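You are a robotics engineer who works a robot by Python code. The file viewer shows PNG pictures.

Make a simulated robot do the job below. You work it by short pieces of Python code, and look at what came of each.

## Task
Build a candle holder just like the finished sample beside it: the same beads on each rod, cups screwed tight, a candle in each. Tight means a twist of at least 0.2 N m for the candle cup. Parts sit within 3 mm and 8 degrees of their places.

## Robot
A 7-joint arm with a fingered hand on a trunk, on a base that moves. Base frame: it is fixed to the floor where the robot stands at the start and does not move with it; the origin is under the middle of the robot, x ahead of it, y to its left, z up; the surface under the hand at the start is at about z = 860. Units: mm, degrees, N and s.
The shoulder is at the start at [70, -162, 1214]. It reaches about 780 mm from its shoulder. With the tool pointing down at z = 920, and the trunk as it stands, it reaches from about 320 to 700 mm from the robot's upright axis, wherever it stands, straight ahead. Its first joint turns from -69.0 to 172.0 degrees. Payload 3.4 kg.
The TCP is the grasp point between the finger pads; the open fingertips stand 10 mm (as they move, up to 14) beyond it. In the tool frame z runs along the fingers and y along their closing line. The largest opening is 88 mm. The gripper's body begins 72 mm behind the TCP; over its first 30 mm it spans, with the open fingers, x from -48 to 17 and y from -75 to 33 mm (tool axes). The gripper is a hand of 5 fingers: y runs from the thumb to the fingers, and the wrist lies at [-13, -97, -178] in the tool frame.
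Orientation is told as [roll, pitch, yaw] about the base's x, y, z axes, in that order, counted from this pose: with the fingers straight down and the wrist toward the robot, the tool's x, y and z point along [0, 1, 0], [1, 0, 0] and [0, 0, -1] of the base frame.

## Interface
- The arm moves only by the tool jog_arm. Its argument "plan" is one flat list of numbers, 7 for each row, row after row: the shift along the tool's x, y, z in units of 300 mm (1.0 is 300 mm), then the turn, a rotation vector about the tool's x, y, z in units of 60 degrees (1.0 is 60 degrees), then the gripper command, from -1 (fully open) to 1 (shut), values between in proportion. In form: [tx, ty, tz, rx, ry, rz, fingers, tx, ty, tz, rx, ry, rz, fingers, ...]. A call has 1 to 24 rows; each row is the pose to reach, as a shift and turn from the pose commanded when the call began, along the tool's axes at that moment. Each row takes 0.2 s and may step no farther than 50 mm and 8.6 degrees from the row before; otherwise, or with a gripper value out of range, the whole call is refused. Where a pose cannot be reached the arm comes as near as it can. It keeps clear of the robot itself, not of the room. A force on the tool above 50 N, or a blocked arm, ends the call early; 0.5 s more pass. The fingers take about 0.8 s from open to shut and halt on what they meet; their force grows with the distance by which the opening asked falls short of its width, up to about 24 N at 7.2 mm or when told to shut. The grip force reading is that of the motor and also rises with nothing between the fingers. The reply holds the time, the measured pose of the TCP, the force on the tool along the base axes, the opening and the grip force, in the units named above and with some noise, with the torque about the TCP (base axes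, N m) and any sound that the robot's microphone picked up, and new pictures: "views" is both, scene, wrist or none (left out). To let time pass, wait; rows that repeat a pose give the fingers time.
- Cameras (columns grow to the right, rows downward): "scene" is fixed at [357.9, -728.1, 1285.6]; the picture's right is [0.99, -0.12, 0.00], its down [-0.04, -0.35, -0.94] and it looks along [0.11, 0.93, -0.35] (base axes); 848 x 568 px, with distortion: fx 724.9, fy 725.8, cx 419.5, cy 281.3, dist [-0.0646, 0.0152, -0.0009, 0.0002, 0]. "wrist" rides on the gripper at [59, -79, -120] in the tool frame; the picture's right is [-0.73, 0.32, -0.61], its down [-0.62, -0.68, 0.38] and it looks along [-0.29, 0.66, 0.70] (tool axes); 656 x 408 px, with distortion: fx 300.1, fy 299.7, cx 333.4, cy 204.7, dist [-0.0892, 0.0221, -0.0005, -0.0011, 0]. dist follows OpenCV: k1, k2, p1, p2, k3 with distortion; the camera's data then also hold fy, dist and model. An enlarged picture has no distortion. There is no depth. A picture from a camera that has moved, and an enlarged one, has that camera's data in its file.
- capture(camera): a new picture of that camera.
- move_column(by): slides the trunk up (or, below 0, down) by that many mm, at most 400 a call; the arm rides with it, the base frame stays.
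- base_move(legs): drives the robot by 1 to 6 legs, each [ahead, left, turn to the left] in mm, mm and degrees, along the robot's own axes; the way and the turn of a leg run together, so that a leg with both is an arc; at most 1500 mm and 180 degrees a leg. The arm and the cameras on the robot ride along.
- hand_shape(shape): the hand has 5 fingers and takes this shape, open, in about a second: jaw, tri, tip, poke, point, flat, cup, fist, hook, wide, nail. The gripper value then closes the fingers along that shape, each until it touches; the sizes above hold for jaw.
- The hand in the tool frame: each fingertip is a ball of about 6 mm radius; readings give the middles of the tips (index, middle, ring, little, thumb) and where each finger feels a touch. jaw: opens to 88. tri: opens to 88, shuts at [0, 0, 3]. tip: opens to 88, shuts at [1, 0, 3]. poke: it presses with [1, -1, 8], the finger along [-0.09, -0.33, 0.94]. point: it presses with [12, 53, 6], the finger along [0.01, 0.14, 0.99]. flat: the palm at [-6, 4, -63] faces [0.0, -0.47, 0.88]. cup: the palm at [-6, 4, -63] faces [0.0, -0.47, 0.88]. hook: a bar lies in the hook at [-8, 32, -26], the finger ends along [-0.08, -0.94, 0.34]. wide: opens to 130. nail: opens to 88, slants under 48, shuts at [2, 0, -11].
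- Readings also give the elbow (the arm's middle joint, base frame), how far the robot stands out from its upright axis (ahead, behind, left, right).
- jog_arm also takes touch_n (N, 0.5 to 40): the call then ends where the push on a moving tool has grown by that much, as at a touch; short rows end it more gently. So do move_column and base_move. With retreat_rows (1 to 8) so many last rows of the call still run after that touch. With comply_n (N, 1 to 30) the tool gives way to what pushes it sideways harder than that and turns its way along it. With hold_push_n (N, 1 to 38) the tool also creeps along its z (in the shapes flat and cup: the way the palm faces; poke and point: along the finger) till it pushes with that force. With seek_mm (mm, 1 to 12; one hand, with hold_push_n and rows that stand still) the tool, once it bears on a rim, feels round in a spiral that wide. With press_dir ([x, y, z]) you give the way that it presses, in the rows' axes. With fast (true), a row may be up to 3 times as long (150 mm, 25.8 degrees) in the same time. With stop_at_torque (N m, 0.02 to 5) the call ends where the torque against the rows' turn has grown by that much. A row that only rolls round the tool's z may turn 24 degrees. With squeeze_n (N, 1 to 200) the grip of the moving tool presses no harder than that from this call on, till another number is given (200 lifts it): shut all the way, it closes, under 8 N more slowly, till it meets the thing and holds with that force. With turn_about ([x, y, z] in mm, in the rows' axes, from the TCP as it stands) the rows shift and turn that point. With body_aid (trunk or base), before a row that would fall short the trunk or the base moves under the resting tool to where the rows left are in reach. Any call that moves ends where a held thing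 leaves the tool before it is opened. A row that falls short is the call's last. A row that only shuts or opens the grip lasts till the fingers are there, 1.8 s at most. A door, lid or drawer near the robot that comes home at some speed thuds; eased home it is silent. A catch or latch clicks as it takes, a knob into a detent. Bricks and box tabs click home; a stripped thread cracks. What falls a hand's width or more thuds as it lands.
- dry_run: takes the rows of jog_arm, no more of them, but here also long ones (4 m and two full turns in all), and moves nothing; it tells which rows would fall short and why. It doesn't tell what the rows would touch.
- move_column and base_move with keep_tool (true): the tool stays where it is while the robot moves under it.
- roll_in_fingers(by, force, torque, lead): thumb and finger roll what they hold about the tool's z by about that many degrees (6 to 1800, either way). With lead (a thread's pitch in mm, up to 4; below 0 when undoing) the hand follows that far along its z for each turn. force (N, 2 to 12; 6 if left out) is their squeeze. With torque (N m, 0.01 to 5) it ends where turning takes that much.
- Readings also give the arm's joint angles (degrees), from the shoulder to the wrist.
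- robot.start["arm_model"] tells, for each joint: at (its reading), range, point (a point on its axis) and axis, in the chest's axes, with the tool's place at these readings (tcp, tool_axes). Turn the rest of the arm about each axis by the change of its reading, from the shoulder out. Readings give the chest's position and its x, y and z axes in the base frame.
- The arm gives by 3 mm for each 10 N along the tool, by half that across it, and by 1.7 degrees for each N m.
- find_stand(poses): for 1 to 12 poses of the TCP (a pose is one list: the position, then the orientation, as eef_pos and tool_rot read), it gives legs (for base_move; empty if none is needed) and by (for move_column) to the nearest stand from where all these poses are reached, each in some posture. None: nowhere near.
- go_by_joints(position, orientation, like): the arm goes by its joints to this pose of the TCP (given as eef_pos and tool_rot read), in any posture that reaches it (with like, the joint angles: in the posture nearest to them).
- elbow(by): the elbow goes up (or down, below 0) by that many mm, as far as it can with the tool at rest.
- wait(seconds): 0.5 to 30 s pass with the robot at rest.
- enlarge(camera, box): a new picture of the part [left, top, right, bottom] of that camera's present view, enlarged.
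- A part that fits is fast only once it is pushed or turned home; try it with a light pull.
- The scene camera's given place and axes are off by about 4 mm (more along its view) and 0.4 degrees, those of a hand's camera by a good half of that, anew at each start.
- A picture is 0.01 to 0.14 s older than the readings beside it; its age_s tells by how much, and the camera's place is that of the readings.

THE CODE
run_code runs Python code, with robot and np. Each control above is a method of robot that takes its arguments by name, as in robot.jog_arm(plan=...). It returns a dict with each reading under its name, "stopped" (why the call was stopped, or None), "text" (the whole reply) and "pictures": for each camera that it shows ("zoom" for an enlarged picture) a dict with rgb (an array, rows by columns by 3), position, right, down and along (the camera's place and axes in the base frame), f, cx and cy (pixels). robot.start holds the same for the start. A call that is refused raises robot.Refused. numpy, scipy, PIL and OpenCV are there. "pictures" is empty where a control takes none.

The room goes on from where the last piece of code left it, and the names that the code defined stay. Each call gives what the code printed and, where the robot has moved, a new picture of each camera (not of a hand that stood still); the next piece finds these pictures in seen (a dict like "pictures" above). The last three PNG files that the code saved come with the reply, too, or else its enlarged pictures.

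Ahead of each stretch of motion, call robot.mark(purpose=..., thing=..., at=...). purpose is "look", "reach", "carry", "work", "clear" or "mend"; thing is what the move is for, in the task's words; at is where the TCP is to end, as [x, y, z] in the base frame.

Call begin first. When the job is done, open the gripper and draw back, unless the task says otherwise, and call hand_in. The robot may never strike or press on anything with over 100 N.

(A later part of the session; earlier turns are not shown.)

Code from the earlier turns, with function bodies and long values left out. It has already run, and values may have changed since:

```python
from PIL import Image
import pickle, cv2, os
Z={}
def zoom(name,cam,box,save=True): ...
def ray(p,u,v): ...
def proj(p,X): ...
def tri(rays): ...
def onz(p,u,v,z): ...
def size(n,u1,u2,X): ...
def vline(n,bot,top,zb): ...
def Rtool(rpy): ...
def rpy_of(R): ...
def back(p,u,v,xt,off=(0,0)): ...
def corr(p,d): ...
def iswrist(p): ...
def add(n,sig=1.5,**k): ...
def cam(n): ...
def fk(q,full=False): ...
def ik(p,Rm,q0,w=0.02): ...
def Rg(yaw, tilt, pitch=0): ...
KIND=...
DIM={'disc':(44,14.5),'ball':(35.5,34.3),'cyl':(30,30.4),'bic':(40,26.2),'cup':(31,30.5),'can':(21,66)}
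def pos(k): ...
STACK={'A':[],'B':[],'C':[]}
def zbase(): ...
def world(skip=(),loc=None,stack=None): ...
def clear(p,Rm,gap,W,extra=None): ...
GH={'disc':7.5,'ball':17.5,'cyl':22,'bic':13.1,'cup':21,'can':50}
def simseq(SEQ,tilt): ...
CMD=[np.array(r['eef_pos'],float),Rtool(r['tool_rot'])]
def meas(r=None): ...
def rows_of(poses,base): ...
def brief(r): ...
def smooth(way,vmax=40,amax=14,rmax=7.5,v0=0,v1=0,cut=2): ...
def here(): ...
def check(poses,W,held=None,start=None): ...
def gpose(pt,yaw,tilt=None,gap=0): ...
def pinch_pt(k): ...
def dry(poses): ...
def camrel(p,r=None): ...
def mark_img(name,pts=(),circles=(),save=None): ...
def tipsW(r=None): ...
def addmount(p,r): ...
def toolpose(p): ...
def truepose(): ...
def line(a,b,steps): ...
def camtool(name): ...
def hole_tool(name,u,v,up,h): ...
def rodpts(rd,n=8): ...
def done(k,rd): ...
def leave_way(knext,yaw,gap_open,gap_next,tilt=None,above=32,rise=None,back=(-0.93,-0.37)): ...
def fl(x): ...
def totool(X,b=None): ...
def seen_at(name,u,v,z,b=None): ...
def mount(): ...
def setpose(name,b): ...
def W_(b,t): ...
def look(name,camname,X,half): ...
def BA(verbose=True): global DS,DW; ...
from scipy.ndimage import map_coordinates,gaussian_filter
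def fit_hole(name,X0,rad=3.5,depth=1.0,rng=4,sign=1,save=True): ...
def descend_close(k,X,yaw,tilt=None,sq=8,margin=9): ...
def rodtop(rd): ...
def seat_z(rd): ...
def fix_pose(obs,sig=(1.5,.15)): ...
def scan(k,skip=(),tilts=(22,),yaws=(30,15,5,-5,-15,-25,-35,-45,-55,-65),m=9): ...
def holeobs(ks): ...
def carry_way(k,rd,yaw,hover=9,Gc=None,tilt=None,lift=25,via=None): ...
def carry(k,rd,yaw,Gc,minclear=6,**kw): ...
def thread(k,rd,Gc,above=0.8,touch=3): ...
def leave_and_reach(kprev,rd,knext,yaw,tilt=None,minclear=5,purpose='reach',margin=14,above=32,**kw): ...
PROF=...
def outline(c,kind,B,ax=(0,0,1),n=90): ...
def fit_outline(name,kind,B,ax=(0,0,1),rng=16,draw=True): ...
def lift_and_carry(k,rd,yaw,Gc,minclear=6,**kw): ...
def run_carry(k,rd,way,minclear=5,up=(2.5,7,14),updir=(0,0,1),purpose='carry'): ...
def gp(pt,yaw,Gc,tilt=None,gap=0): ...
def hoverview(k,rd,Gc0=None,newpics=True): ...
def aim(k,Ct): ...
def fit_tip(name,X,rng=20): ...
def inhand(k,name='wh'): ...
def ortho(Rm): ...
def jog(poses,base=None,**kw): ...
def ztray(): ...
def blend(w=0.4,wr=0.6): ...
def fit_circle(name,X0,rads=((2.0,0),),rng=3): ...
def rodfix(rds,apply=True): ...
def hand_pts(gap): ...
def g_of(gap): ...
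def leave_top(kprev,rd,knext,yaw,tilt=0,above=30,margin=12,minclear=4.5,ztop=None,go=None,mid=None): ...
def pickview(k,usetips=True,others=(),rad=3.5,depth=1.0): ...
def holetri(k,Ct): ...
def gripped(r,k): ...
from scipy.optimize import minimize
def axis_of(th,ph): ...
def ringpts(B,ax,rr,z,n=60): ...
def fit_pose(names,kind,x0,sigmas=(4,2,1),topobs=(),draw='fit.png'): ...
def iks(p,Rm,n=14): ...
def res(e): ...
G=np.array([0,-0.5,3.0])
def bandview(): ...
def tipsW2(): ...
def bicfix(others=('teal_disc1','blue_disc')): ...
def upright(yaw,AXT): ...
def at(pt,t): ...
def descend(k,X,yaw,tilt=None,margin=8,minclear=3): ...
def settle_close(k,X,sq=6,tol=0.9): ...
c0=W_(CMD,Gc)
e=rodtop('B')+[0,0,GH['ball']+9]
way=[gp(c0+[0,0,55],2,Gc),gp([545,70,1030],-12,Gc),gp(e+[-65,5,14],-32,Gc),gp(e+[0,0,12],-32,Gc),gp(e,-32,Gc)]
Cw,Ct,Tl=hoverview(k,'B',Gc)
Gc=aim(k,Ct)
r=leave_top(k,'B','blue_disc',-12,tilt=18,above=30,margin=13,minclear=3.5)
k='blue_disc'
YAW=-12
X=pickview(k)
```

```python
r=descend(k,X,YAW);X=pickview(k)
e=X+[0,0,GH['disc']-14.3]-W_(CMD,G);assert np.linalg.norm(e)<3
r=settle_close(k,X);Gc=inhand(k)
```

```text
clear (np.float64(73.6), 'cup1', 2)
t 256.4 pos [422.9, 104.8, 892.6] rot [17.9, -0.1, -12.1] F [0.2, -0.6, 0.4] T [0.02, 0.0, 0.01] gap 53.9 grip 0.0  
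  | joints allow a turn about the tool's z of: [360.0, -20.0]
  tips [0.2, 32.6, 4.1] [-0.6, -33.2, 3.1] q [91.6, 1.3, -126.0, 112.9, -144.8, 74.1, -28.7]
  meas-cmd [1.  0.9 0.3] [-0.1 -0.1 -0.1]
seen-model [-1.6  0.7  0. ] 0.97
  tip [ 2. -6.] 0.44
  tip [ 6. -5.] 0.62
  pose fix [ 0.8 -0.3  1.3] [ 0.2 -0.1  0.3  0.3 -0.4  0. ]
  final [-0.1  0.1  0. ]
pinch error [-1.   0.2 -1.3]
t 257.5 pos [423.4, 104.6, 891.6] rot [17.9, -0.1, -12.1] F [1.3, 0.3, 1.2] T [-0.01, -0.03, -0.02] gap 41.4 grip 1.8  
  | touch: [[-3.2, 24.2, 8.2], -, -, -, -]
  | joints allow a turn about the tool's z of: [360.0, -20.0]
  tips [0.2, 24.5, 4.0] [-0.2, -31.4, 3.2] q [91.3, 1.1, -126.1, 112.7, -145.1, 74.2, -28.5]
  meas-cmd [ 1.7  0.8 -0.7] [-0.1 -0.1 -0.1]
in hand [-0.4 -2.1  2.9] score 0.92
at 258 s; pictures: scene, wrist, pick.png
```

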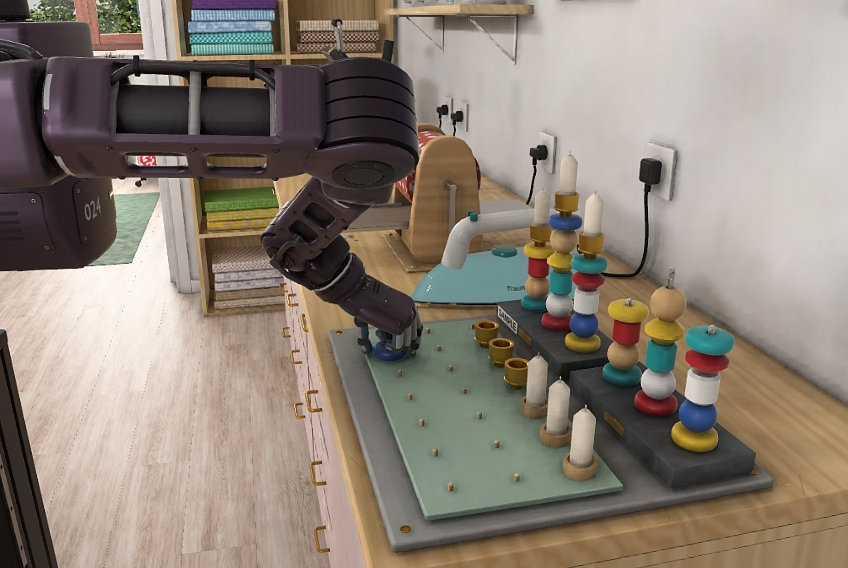

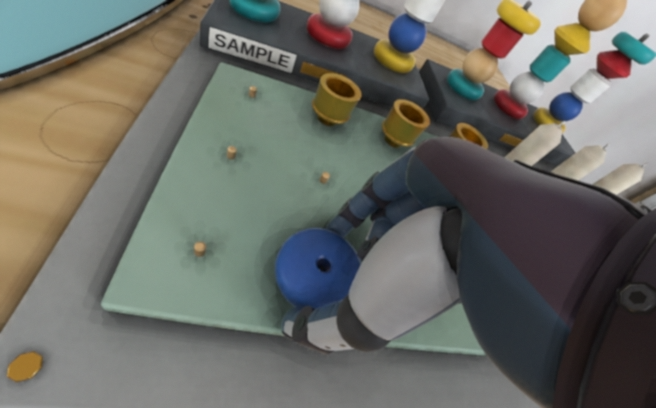

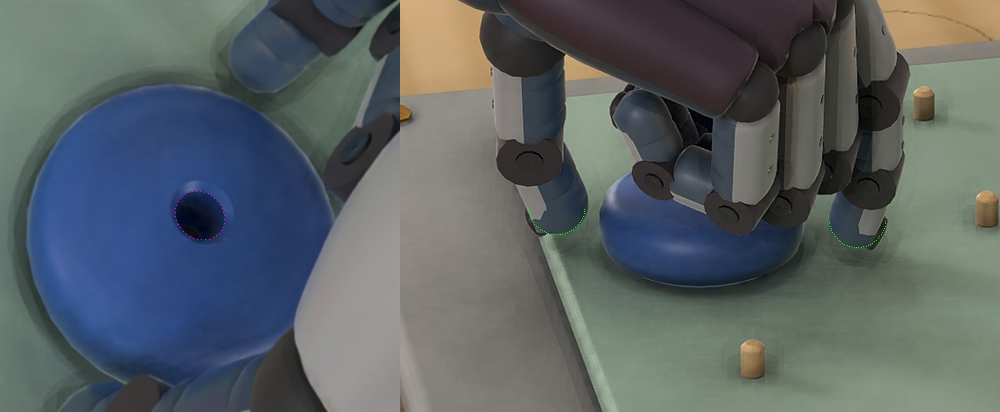

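```python
a=here();r=jog([(a[0]+[0,0,1.0],a[1],0),(a[0]+[0,0,1.0],a[1],0)]);Gc=inhand(k)
```

```text
t 258.5 pos [423.2, 104.8, 892.1] rot [17.8, 0.0, -12.1] F [1.0, -0.7, -0.1] T [-0.01, 0.02, -0.02] gap 40.3 grip 4.2  
  | touch: [[1.5, 19.0, 2.8], -, -, -, [-1.3, -24.4, 2.4]]
  | joints allow a turn about the tool's z of: [360.0, -20.0]
  tips [-0.7, 23.1, 2.8] [0.0, -29.8, 1.7] q [91.4, 1.1, -126.0, 112.8, -144.9, 74.3, -28.6]
  meas-cmd [ 1.5  1.  -1.2] [-0.2  0.  -0.1]
in hand [-0.9 -1.9  2.7] score 0.93
at 258 s; pictures: scene, wrist, 511_zoom.png
```

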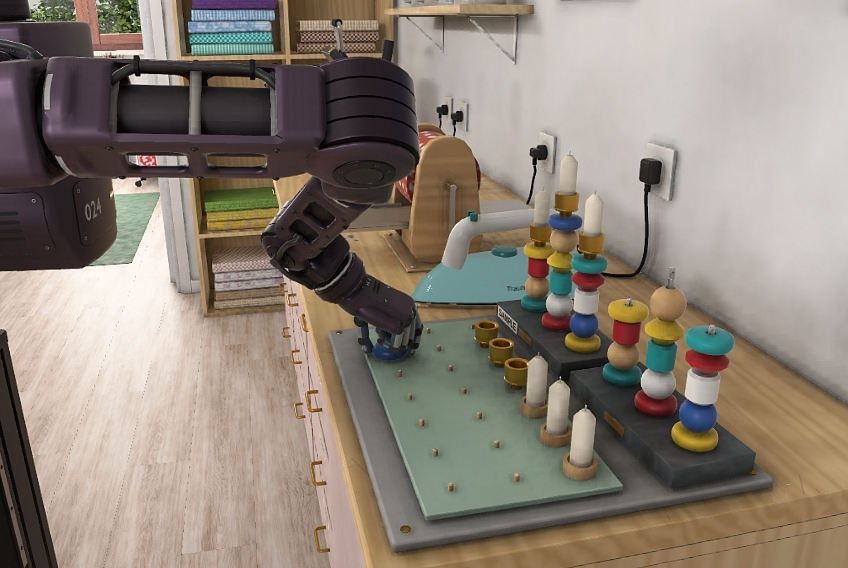

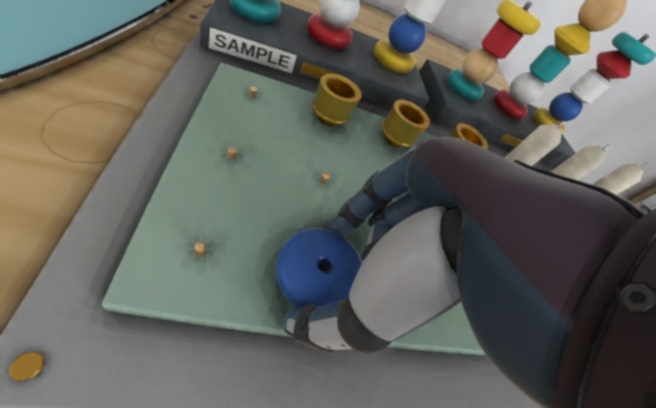

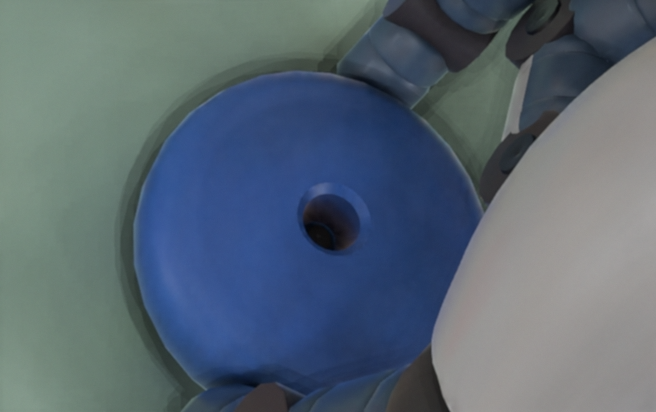

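```python
r=lift_and_carry(k,'B',-32,Gc,via=rodtop('B')+[-55,8,GH['disc']+23]);rodfix('A');Cw,Ct,Tl=hoverview(k,'B',Gc)
```

```text
(np.float64(76.1), 'cup1', 1) (np.float64(9.0), 'rodB', 12) every row is in reach
t 263.3 pos [690.7, -88.4, 1073.5] rot [18.0, -0.2, -31.9] F [0.4, -0.5, 0.8] T [0.04, 0.01, 0.0] gap 35.1 grip 2.8  
  | touch: [[0.2, 19.2, 4.0], -, -, -, [0.2, -24.8, 2.1]]
  | joints allow a turn about the tool's z of: [40.0, -40.0]
  tips [0.0, 22.6, 4.1] [0.8, -30.4, 3.4] q [107.4, 19.3, -119.4, 67.5, -103.9, 54.0, -84.0]
  meas-cmd [-0.2  0.8 -1.8] [-0.1 -0.2  0.1]
  readings-cmd [-0.7  0.4 -1.9]
rod A [-0.3 -0.3  0. ] 0.69
pose fix [ 0.3  0.3  0.1  0.  -0.  -0. ] [-0.1 -0.1]
wh [-6.  4.] 0.46 sh [-6.  9.] 0.58 
wh [ 0. -3.] 0.45 sh [-3.  1.] 0.58 
centre-rod: wrist [-0.5  1.3 15.5] both [-0.3  0.9 13.9] miss 0.9 top hole-centre [-0.1 -0.2] 0.96
at 263 s; pictures: scene, wrist, rods.png, hover.png
```

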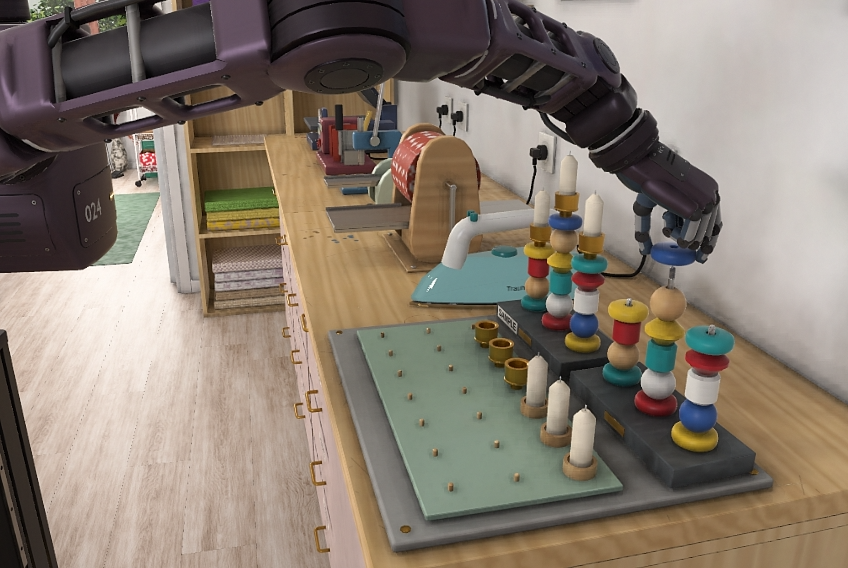

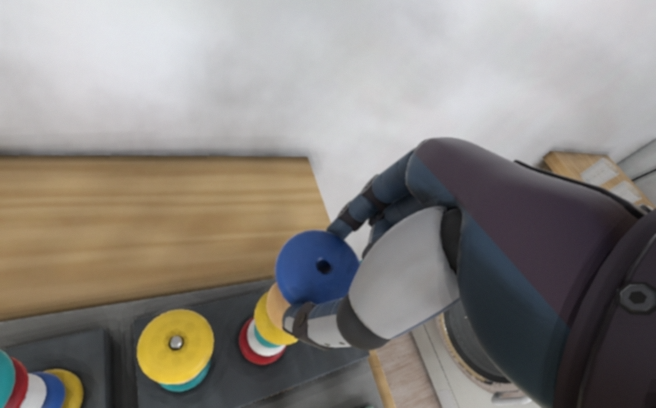

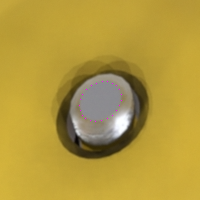

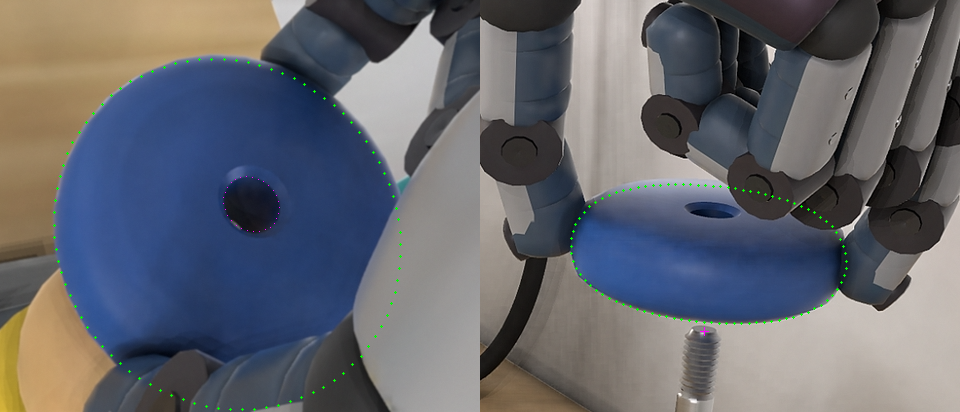

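```python
Gc=aim(k,Ct);r=thread(k,'B',Gc);assert not r['stopped'] and r['finger_gap']>30
done(k,'B')
DIM['cup']=(31,30.3);GH['cup']=20.5
c=cam('s_d');im=np.ascontiguousarray(Z['s_d']['rgb']).copy()
for j in('cup2','cup3'):
  B=np.r_[pos(j)[:2],pos(j)[2]-30.3]
  for rr,z in ((8,0),(16.2,9.5),(15.4,30.3),(11,29)):
    for u,v in proj(c,ringpts(B,np.array([0,0,1.]),rr,z,50)): cv2.circle(im,(int(round(u)),int(round(v))),0,(255,0,255),-1)
Image.fromarray(im[160:440,200:450]).resize((625,700),Image.LANCZOS).save('cup.png')
q0=np.array(r['joint angles'])
for rd in 'ABC':
    W=world(['rod'+rd]+STACK[rd]);p=np.r_[rodtop(rd)[:2],seat_z(rd)+20.5]
    print(rd,seat_z(rd),rodtop(rd)[2]-seat_z(rd))
    for y in (50,35,20,5,-10,-25,-40):
        ps=gpose(p,y,0);q,e=ik(ps[0],ps[1],q0);print('  ',y,clear(ps[0],ps[1],36,W),q[[3,4,5,6]],round(e,1))
for j in('cup3','cup2','cup1'): scan(j,tilts=(0,),yaws=(35,20,5,-10,-25,-40))
```

```text
clear (np.float64(39.7), 'teal_disc1', 0) (np.float64(9.3), 'rodB') every row is in reach
t 265.1 pos [691.6, -89.2, 1047.8] rot [18.0, -0.2, -31.9] F [0.5, -1.6, -0.1] T [-0.01, 0.06, 0.01] gap 36.5 grip 3.0  
  | touch: [[0.0, 18.5, 4.3], -, -, -, [-1.2, -24.8, 2.2]]
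  | joints allow a turn about the tool's z of: [40.0, -40.0]
  tips [0.0, 22.1, 3.8] [0.4, -29.9, 2.7] q [104.9, 19.1, -120.4, 67.5, -106.5, 52.1, -81.5]
  meas-cmd [ 0.4  0.5 -0.3] [-0.  -0.1  0.1]
underside over seat 0.7999999999999545
A 989.5722746483904 6.485090520626613
   50 (np.float64(18.0), 'blue_disc') [  66.2  -90.    37.1 -172. ] 45.3
   35 (np.float64(12.6), 'blue_disc') [  55.4  -90.    45.8 -172. ] 9.6
   20 (np.float64(9.1), 'blue_disc') [  55.6  -98.2   48.4 -152.3] 0.0
   5 (np.float64(5.4), 'blue_disc') [  57.4 -105.7   52.7 -129.3] 0.0
   -10 (np.float64(0.5), 'blue_disc') [  55.1 -107.1   58.8 -111.9] 0.0
   -25 (np.float64(1.8), 'blue_disc') [  48.2 -103.8   65.4  -99.8] 0.0
   -40 (np.float64(7.2), 'blue_disc') [ 34.3 -99.6  72.9 -93.6] 0.0
B 1049.5722746483902 6.283688610390072
   50 (np.float64(59.6), 'teal_disc1') [  71.4  -90.    41.  -172. ] 63.8
   35 (np.float64(63.1), 'teal_disc1') [  61.4  -90.    49.9 -172. ] 26.4
   20 (np.float64(66.9), 'teal_disc1') [  53.4  -90.    53.5 -165.2] 0.0
   5 (np.float64(69.0), 'teal_disc1') [  57.   -97.1   55.  -141.5] 0.0
   -10 (np.float64(65.0), 'teal_disc1') [  56.5 -100.2   59.6 -122.5] 0.0
   -25 (np.float64(61.3), 'teal_disc1') [  51.7  -98.3   65.3 -108.3] 0.0
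   -40 (np.float64(58.2), 'teal_disc1') [ 41.4 -93.5  72.1 -99.3] 0.0
C 1015.5722746483904 6.3511452626556775
   50 (np.float64(23.2), 'blue_disc') [  73.1  -90.    30.2 -172. ] 79.4
   35 (np.float64(30.3), 'blue_disc') [  64.1  -90.    41.5 -172. ] 43.4
   20 (np.float64(37.7), 'blue_disc') [  52.3  -90.    49.5 -172. ] 7.8
   5 (np.float64(43.7), 'blue_disc') [  52.9  -97.2   51.5 -151.9] 0.0
   -10 (np.float64(36.7), 'blue_disc') [  54.2 -103.4   55.6 -130.2] 0.0
   -25 (np.float64(29.3), 'blue_disc') [  51.  -104.1   61.4 -113.7] 0.0
   -40 (np.float64(22.3), 'blue_disc') [  42.6 -100.5   67.8 -102.7] 0.0
cup3 0 35:12.4can1 20:9.5can1 5:6.8can1 -10:-0.1can1 -25:-0.1can1 -40:6.2can1
cup2 0 35:24.5cup3 20:22.3cup3 5:21.7cup3 -10:19.8cup3 -25:16.8cup3 -40:15.9cup3
cup1 0 35:24.4cup2 20:22.2cup2 5:21.7cup2 -10:19.7cup2 -25:16.7cup2 -40:15.8cup2
at 265 s; pictures: scene, wrist, cup.png
```

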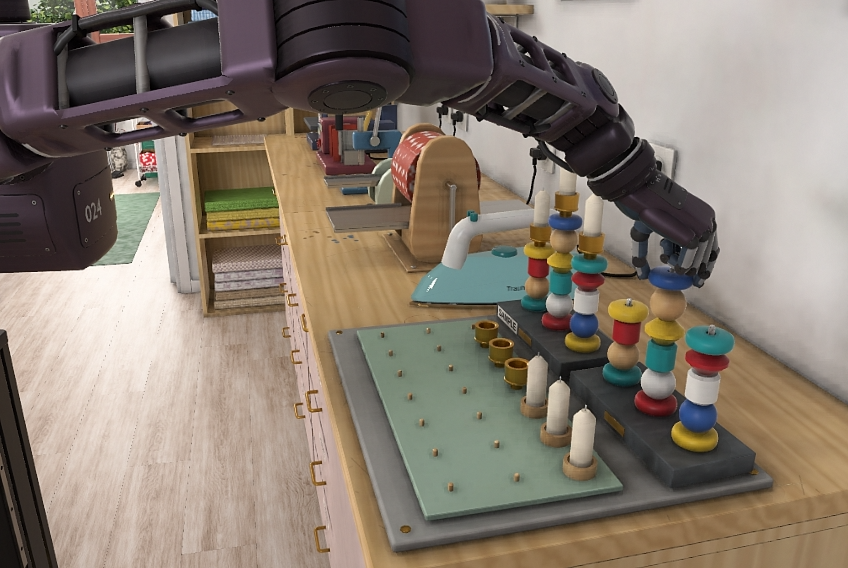

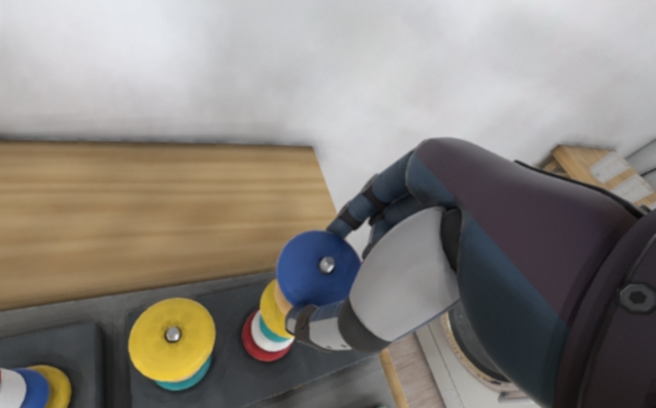

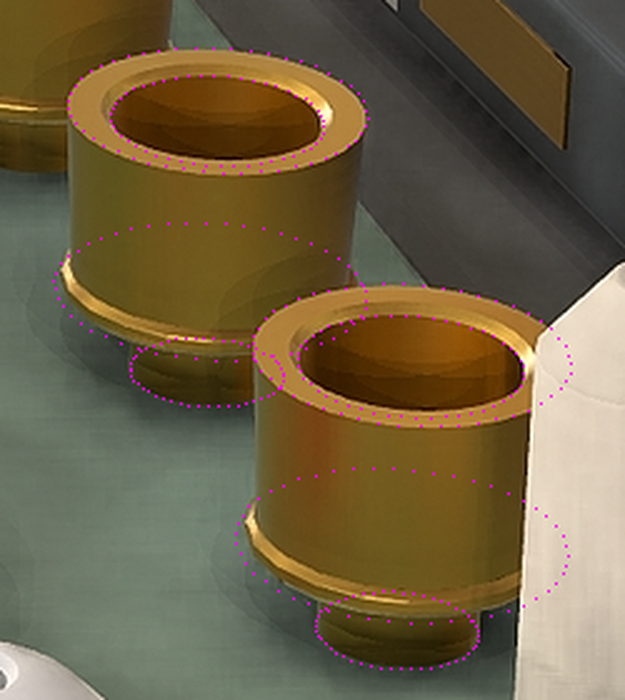

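```python
PROF['cup']=[(8,0),(15.9,10),(15.9,11),(15.3,30.3)]
_fit_hole=fit_hole
CUPR=((15.3,0),(12.1,0),(10.9,-1.2))
def fit_hole(name,X0,rad=3.5,depth=1.0,rng=4,sign=1,save=True):
    if rad>9:
        X,sc=fit_circle(name,X0,rads=CUPR,rng=3)
        return X,sc
    return _fit_hole(name,X0,rad,depth,rng,sign,save)
def holeobs(ks):
    out=[]
    for j in ks:
        look('t_'+j,'wrist',pos(j),70);X,sc=fit_hole('t_'+j,pos(j),save=False,rad=10.9 if KIND[j]=='cup' else 3.5);u,v=proj(cam('t_'+j),X);print(j,X-pos(j),round(sc,2))
        if sc>.4: out.append(('t_'+j,u,v,pos(j),3))
    return out
r=leave_top('blue_disc','B','cup1',20,tilt=0,above=30,margin=13,mid=[560,10,1040])
k='cup1';YAW=20;X=pickview(k,rad=10.9,depth=1.2)
```

```text
(np.float64(10.9), 'rodB', 0) (np.float64(18.5), 'cup1', 11) every row is in reach
t 267.1 pos [690.2, -89.1, 1048.4] rot [18.0, -0.2, -31.9] F [-0.6, 0.5, 0.0] T [-0.01, 0.0, 0.01] gap 59.1 grip 0.1  
  | mean force: [-0.09, -0.12, -0.13]
  | joints allow a turn about the tool's z of: [40.0, -40.0]
  tips [0.7, 34.2, 4.0] [-0.8, -35.5, 1.7] q [105.0, 19.1, -120.3, 67.7, -106.5, 52.2, -81.4]
  meas-cmd [-1.   0.6  0.3] [-0.  -0.1  0.1]
t 270.3 pos [546.6, 118.4, 935.0] rot [0.2, 0.1, 20.0] F [0.5, -0.1, 0.6] T [-0.01, 0.0, 0.02] gap 44.5 grip 0.0  
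  | joints allow a turn about the tool's z of: [70.0, -30.0]
  tips [0.7, 28.0, 3.0] [-0.2, -28.7, 2.9] q [94.6, 2.1, -118.3, 82.7, -122.9, 49.1, -98.3]
  meas-cmd [-1.2 -0.2 -0.3] [ 0.1  0.2 -0. ]
  readings-cmd [-1.3 -0.5 -0.4]
seen-model [ 2.1 -0.5  0. ] 0.67
  tip [-4. -4.] 0.58
  tip [-8. -3.] 0.48
  pose fix [-1.8  0.6  0.3] [-0.8  0.6 -0.8  0.6 -0.1  0.3]
  final [ 0.5 -0.1  0. ]
at 270 s; pictures: scene, wrist, pick.png
```

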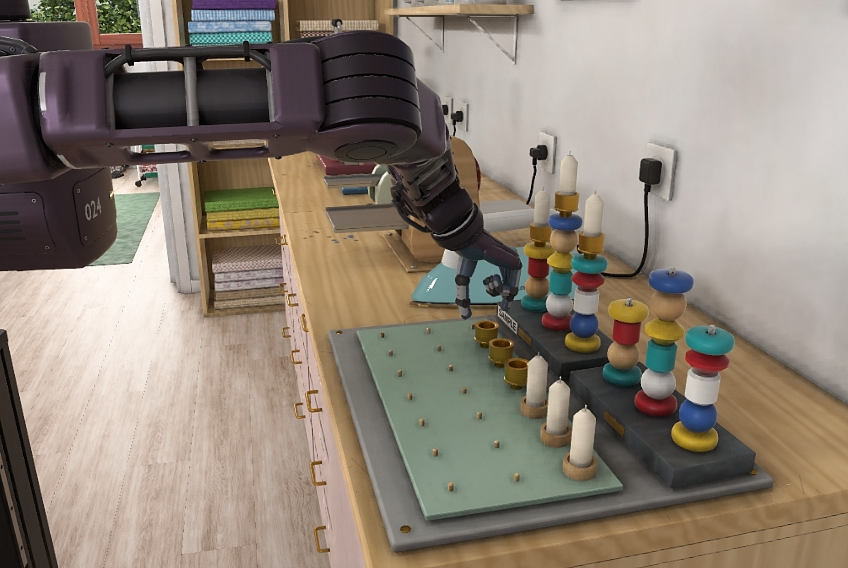

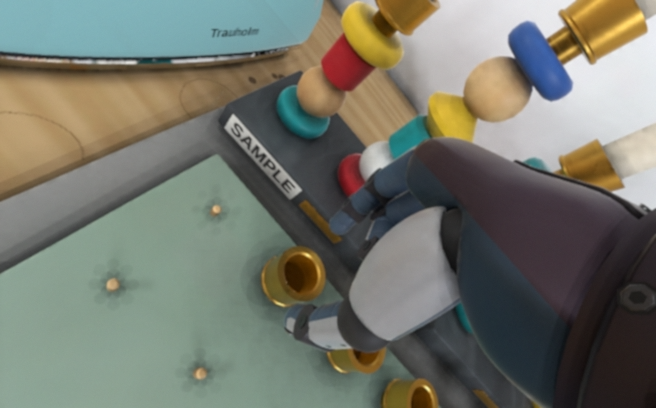

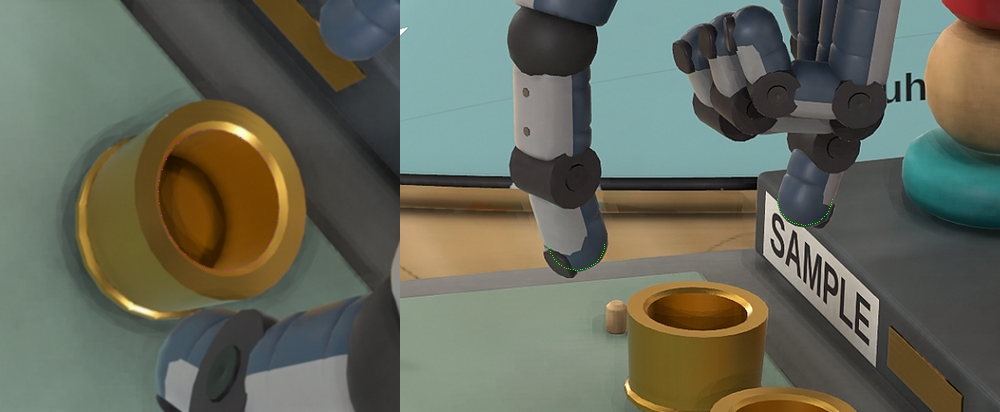

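```python
r=descend(k,X,YAW,tilt=0);X=pickview(k,rad=10.9,depth=1.2)
e=X+[0,0,GH['cup']-30.3]-W_(CMD,G);assert np.linalg.norm(e)<3
r=settle_close(k,X,sq=8,tol=1.2)
def cupfit(c0,name='cup'):
    look('wh','wrist',c0,80);look('sh','scene',c0-[0,0,8],71);top=c0+[0,0,30.3-GH['cup']];rays=[]
    for it in range(2):
        rays=[];txt=''
        for n in('wh','sh'):
            X,sc=fit_circle(n,top,rads=CUPR,rng=4 if it==0 else 1.2);rays.append(ray(cam(n),*proj(cam(n),X)));txt+=f'{n} {sc:.2f} '
        top,e=tri(rays)
    print(txt,'top',top,'miss',round(sum(e),2))
    x,sc=fit_pose(['sh','wh'],'cup',np.r_[top-[0,0,15.15],1,0],sigmas=(2,1),topobs=[(n,*proj(cam(n),top)) for n in('sh','wh')]);ax=axis_of(*x[3:])
    print('centre',x[:3],'lean (deg x,y)',np.degrees(ax[:2]),'in tool',totool(x[:3]+ax*(GH['cup']-15.15)));return x[:3]-ax*15.15,ax
B,ax=cupfit(W_(CMD,G))
```

```text
clear (np.float64(22.2), 'cup2', 3)
t 271.5 pos [550.5, 120.1, 906.6] rot [0.2, 0.1, 20.0] F [0.2, 0.1, -0.7] T [-0.01, 0.0, -0.02] gap 38.2 grip 0.0  
  | joints allow a turn about the tool's z of: [60.0, -30.0]
  tips [0.1, 25.6, 2.8] [0.9, -26.2, 2.4] q [90.8, 1.0, -119.6, 79.1, -125.7, 47.0, -97.9]
  meas-cmd [2.2 1.6 1.3] [ 0.1  0.2 -0. ]
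seen-model [-1.8  0.4  0. ] 0.59
  tip [ 8. -8.] 0.29
  tip [ 4. -3.] 0.4
  pose fix [ 1.  -0.1  0.8] [ 0.3 -0.2  0.1 -0.1]
  final [-0.2  0.   0. ]
pinch error [-1.7  0.3 -0.8]
t 273.0 pos [548.4, 118.6, 905.1] rot [0.2, 0.1, 20.0] F [0.4, 0.2, 0.5] T [-0.02, -0.02, 0.02] gap 24.7 grip 8.0  
  | touch: [[1.0, 13.8, 2.7], -, -, -, [-0.3, -14.8, 2.0]]
  | joints allow a turn about the tool's z of: [60.0, -30.0]
  tips [1.2, 16.7, 4.3] [0.1, -19.0, 2.3] q [90.7, 1.1, -119.6, 79.5, -126.3, 47.3, -97.3]
  meas-cmd [ 0.8 -0.1 -0.2] [ 0.1  0.2 -0. ]
wh 0.61 sh 0.47  top [547.3 118.9 912.4] miss 0.67
centre [547.9 117.9 897.5] lean (deg x,y) [-2.7  3.9] in tool [-0.4 -0.1  2.5]
at 273 s; pictures: scene, wrist, pick.png, fit.png
```

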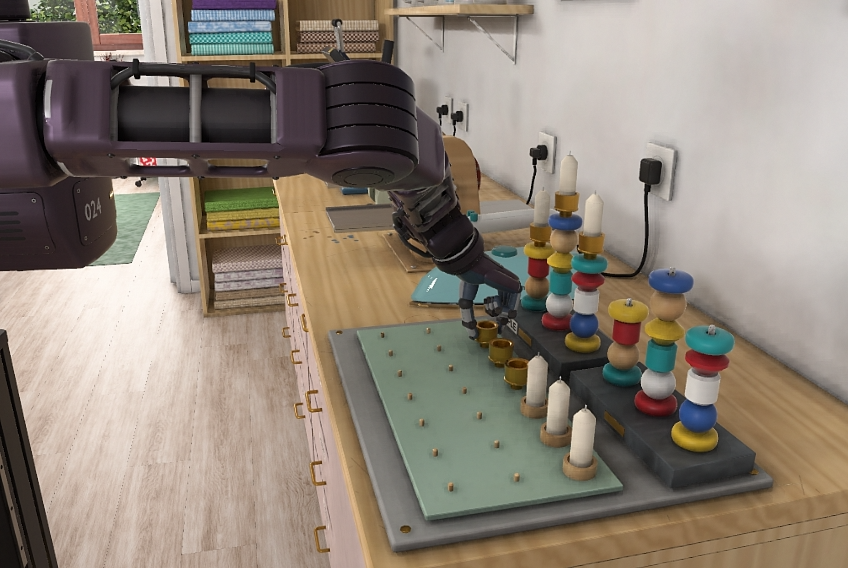

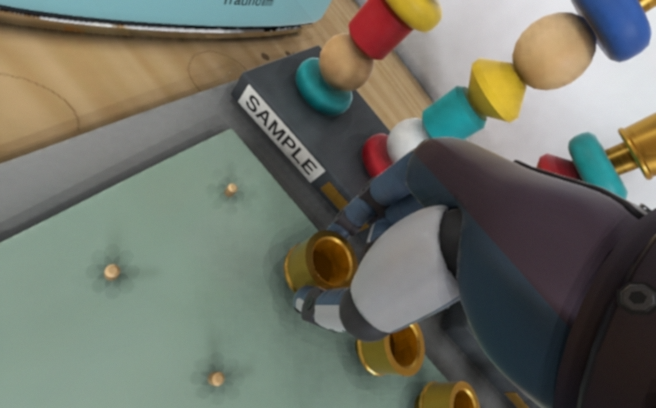

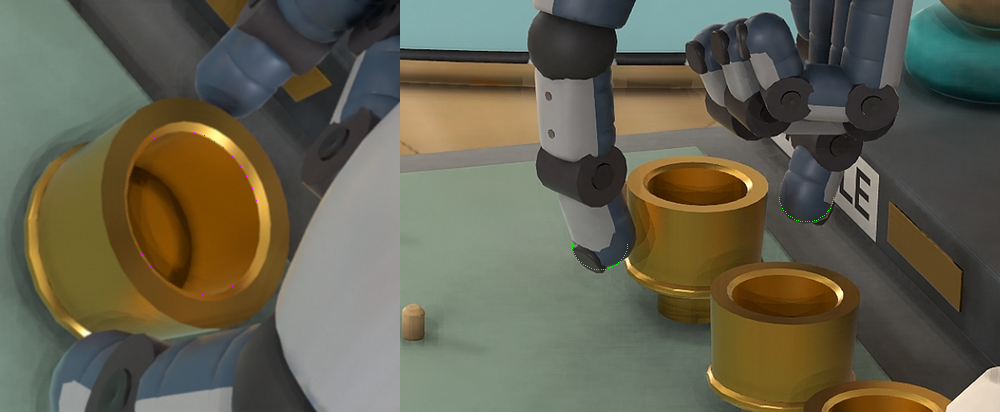

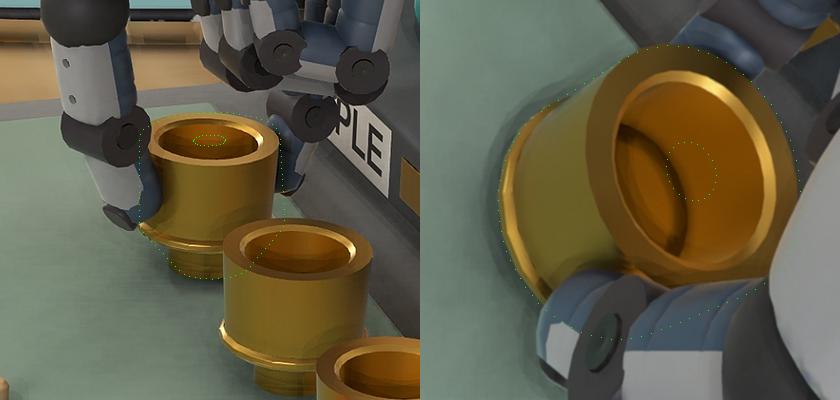

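```python
PROF['cupbody']=[(15.3,9.6),(15.85,10.2),(15.85,11.2),(15.3,30.3)];PROF['cupstem']=[(8,0.3),(8,9)]
def cup_edges(c,B,ax):
    p1,n1=outline(c,'cupbody',B,ax,n=110);p2,n2=outline(c,'cupstem',B,ax,n=50)
    keep=np.array([cv2.pointPolygonTest(p1.astype(np.float32),(float(u),float(v)),True)<-3 for u,v in p2])
    Ps=[p1,p2];Ns=[n1,n2];Ws=[np.ones(len(p1)),keep*1.5]
    for rr,z in((15.3,30.3),(12.1,30.3),(10.9,29.1)):
        p=proj(c,ringpts(B,ax,rr,z,40));tg=np.roll(p,-1,0)-np.roll(p,1,0);tg/=np.linalg.norm(tg,axis=1)[:,None];Ps.append(p);Ns.append(np.c_[tg[:,1],-tg[:,0]]);Ws.append(np.ones(40)*.8)
    return np.vstack(Ps),np.vstack(Ns),np.concatenate(Ws)
def cupfit(B0,names=('sh','wh'),new=True,sigmas=(4,2,1),rd=None):
    if new: look('wh','wrist',B0+[0,0,15],80);look('sh','scene',B0+[0,0,8],71)
    x=np.r_[B0,0,0]
    def ax_(x): a=np.array([np.tan(np.radians(x[3])),np.tan(np.radians(x[4])),1]);return a/np.linalg.norm(a)
    for sg in sigmas:
        ims={n:gaussian_filter(Z[n]['rgb'].astype(float),(sg,sg,0)) for n in names};cs={n:cam(n) for n in names}
        def f(x):
            s=0
            for n in names:
                pts,nr,w=cup_edges(cs[n],x[:3],ax_(x));sm=lambda p:np.stack([map_coordinates(ims[n][...,i],p.T[::-1],order=1,mode='nearest') for i in range(3)],-1)
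                s-=(w*np.tanh(np.linalg.norm(sm(pts+nr*1.5*sg)-sm(pts-nr*1.5*sg),axis=1)/70)).sum()/250
            return s+2e-4*(x[3]**2+x[4]**2)
        sim=np.vstack([x]+[x+np.eye(5)[i]*[.8,.8,.8,1.5,1.5][i] for i in range(5)])
        x=minimize(f,x,method='Nelder-Mead',options=dict(initial_simplex=sim,xatol=.03,fatol=2e-4,maxfev=500)).x
    out=[]
    for n in names:
        im=np.ascontiguousarray(Z[n]['rgb']).copy();pts,nr,w=cup_edges(cam(n),x[:3],ax_(x))
        for u,v in pts[w>0]: cv2.circle(im,(int(round(u)),int(round(v))),0,(0,255,0),-1)
        if rd: u,v=proj(cam(n),rodtop(rd));cv2.drawMarker(im,(int(round(u)),int(round(v))),(255,0,255),cv2.MARKER_CROSS,9,1)
        u,v=proj(cam(n),x[:3]+[0,0,11]);u0=int(np.clip(u-240,0,im.shape[1]-480));v0=int(np.clip(v-200,0,im.shape[0]-400));out.append(im[v0:v0+400,u0:u0+480])
    Image.fromarray(np.hstack(out)).save('fit.png')
    print('stem bottom',x[:3],'' if not rd else x[:3]-rodtop(rd),'lean',x[3:],'score',round(-f(x),2),'pinch axis pt in tool',totool(x[:3]+ax_(x)*GH['cup']))
    return x[:3],ax_(x)
B,ax=cupfit(W_(CMD,G)-[0,0,GH['cup']],new=False)
Gc=totool(B+ax*GH['cup']);c0=W_(CMD,Gc);e=rodtop('A')+[0,0,GH['cup']+7]
way=[gp(c0+[0,0,55],20,Gc,0),gp([555,45,1020],20,Gc,0),gp(e+[-65,3,14],20,Gc,0),gp(e+[0,0,12],20,Gc,0),gp(e,20,Gc,0)]
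r=run_carry(k,'A',way,minclear=6.5);B,ax=cupfit(W_(CMD,Gc)-[0,0,GH['cup']],rd='A')
```

```text
stem bottom [547.9 117.7 881.9]  lean [-0.1  2.1] score 0.64 pinch axis pt in tool [-0.3  0.2  3. ]
(np.float64(26.1), 'cup2', 1) (np.float64(7.0), 'rodA', 8) every row is in reach
t 276.3 pos [676.9, -21.1, 1027.2] rot [0.3, 0.1, 20.0] F [0.1, -0.2, -0.3] T [0.01, 0.02, -0.03] gap 24.5 grip 7.9  
  | touch: [[1.3, 14.4, 3.2], -, -, -, [-0.1, -14.6, 1.8]]
  | joints allow a turn about the tool's z of: [60.0, -10.0]
  tips [1.2, 16.7, 4.3] [0.1, -19.0, 2.3] q [97.6, 14.0, -110.2, 56.9, -90.3, 44.8, -151.7]
  meas-cmd [-0.5 -2.   0.7] [ 0.2  0.2 -0. ]
  readings-cmd [-0.3 -2.1  0.2]
stem bottom [ 677.   -20.3 1003. ] [-0.7 -1.   7. ] lean [1.5 1.1] score 0.7 pinch axis pt in tool [-0.1  0.3  3.1]
at 276 s; pictures: scene, wrist, fit.png
```

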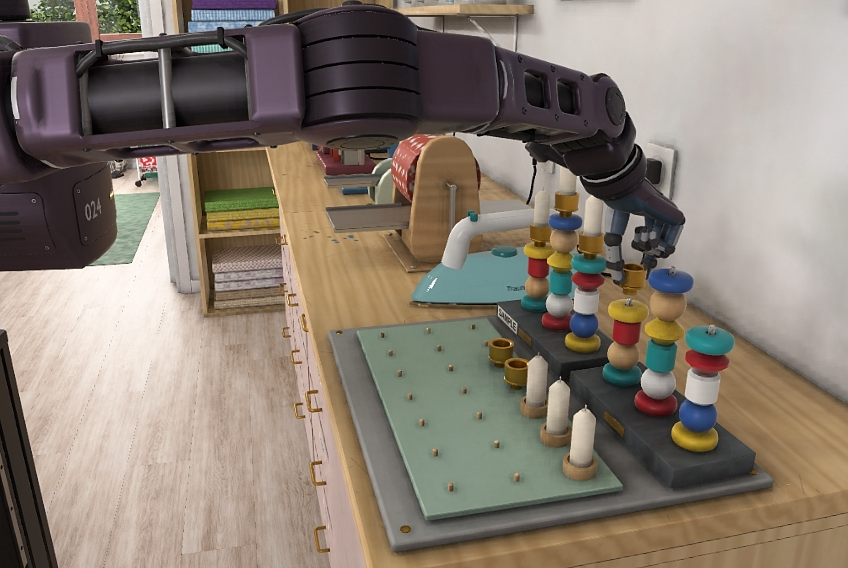

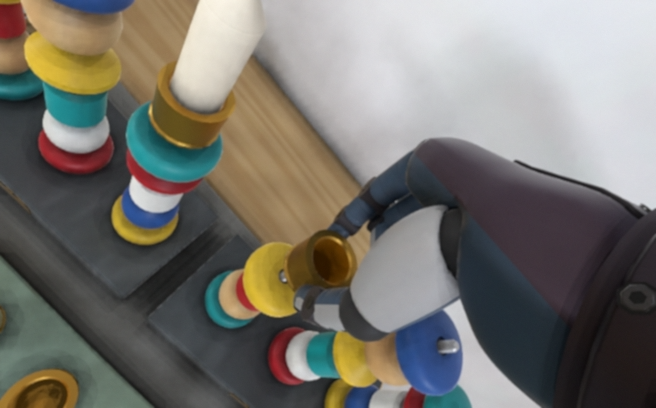

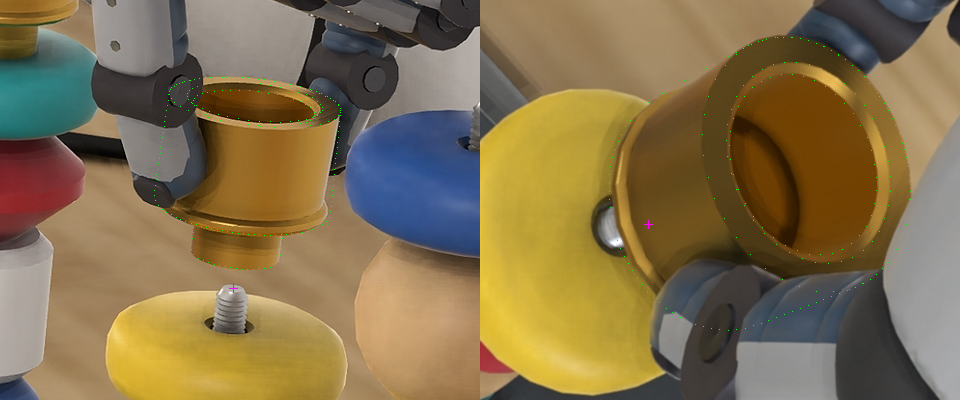

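```python
rodfix('B');B,ax=cupfit(B,rd='A')
```

```text
rod B [1.1 0.8 0. ] 0.64
pose fix [-0.9 -0.9 -0.1  0.  -0.  -0. ] [-0.   0.2]
stem bottom [ 676.4  -20.6 1003.2] [-1.3 -1.3  7.1] lean [0.9 0.1] score 0.76 pinch axis pt in tool [0.1 0.4 2.9]
at 276 s; pictures: rods.png, fit.png
```

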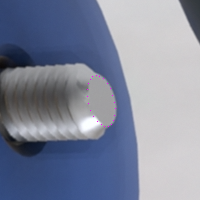

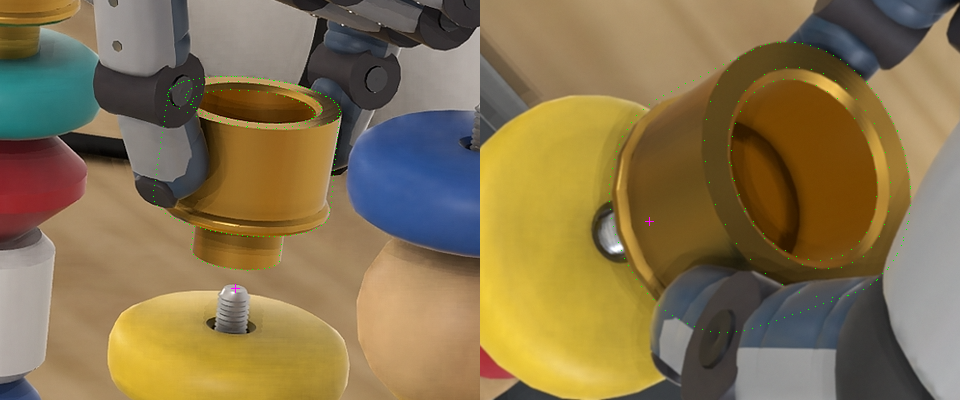

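```python
Gc=totool(B+ax*GH['cup']);a=here();p0=a[0]+[1.0,1.4,0]
r=jog([(p0-[0,0,d],a[1],0) for d in (2,4.5,6,7,8,9,10,11)],touch_n=2)
if r['stopped']: blend(.5,.5)
B,ax=cupfit(W_(CMD,Gc)-[0,0,GH['cup']],rd='A')
```

```text
t 278.2 pos [679.3, -16.0, 1018.8] rot [0.3, 0.1, 20.0] F [0.1, -0.3, -0.3] T [0.02, -0.02, -0.04] gap 22.6 grip 8.0 STOP stopped in row 7: the force on the tool changed by as much as was asked; the commanded pose now lies on the row's line, as far along as the tool got
  | touch: [[1.6, 13.3, 2.9], -, -, -, [0.2, -15.0, 2.2]]
  | joints allow a turn about the tool's z of: [60.0, -10.0]
  | stopped in row 7: the force on the tool changed by as much as was asked; the commanded pose now lies on the row's line, as far along as the tool got
  tips [1.2, 16.7, 4.3] [0.5, -18.0, 2.8] q [96.5, 13.0, -110.2, 55.4, -90.5, 44.4, -151.9]
  meas-cmd [0. 0. 0.] [0. 0. 0.]
  readings-cmd [ 0.3 -0.8 -0.3]
stem bottom [678.6 -16.3 995.6] [ 0.8  3.  -0.5] lean [1.2 1.7] score 0.7 pinch axis pt in tool [ 0.8 -0.2  2.6]
at 278 s; pictures: scene, wrist, fit.png
```

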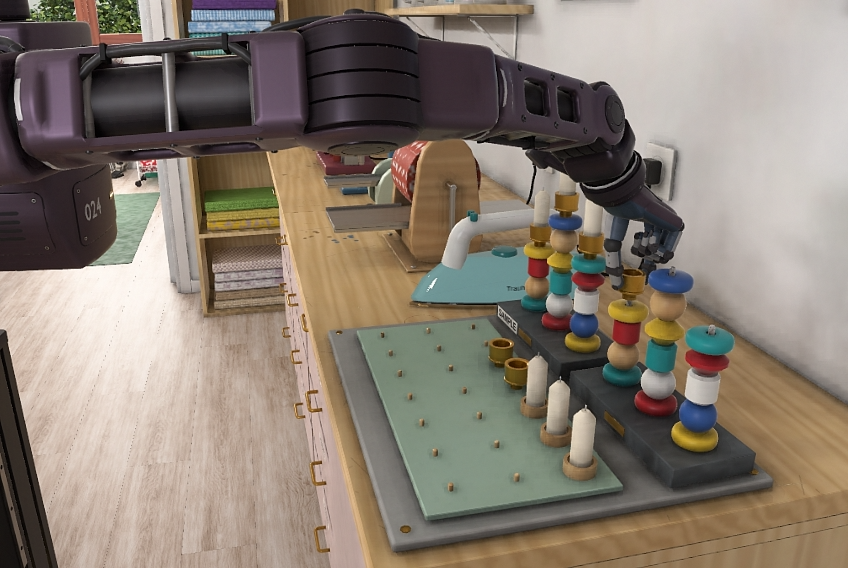

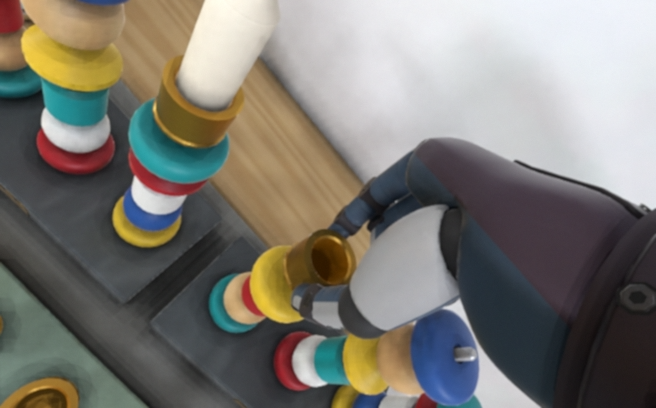

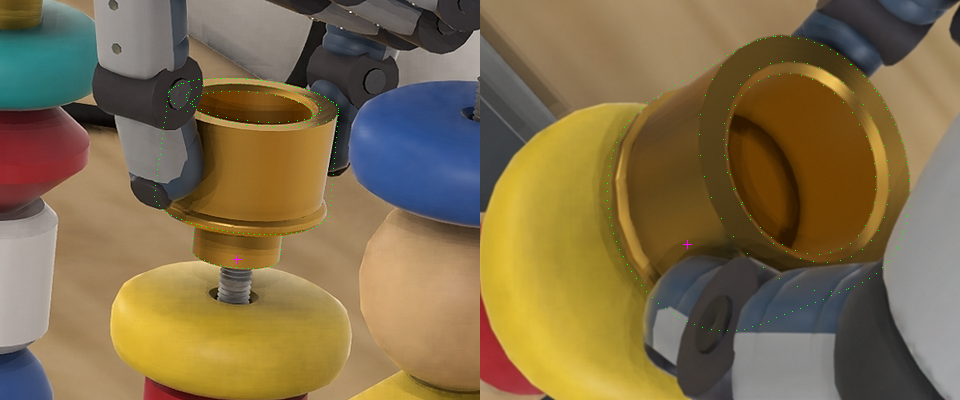

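```python
CMD[:]=[np.r_[p0[:2],CMD[0][2]],a[1]];print(p0,CMD[0]);rodfix('B');B,ax=cupfit(W_(CMD,Gc)-[0,0,GH['cup']],rd='A')
look('sz','scene',rodtop('A'),71);Image.fromarray(Z['sz']['rgb'][130:430,250:600]).resize((1050,900),Image.LANCZOS).save('sz.png')
```

```text
[ 677.4  -19.4 1026.5] [ 677.4  -19.4 1018.7]
rod B [-1.  -2.1  0. ] 0.63
pose fix [ 1.4  1.7 -0.3 -0.   0.   0. ] [-0.1 -0.3]
stem bottom [677.  -18.3 995.9] [-0.7  1.  -0.2] lean [2.5 3.3] score 0.62 pinch axis pt in tool [ 0.9 -0.6  2. ]
at 278 s; pictures: rods.png, fit.png, sz.png
```

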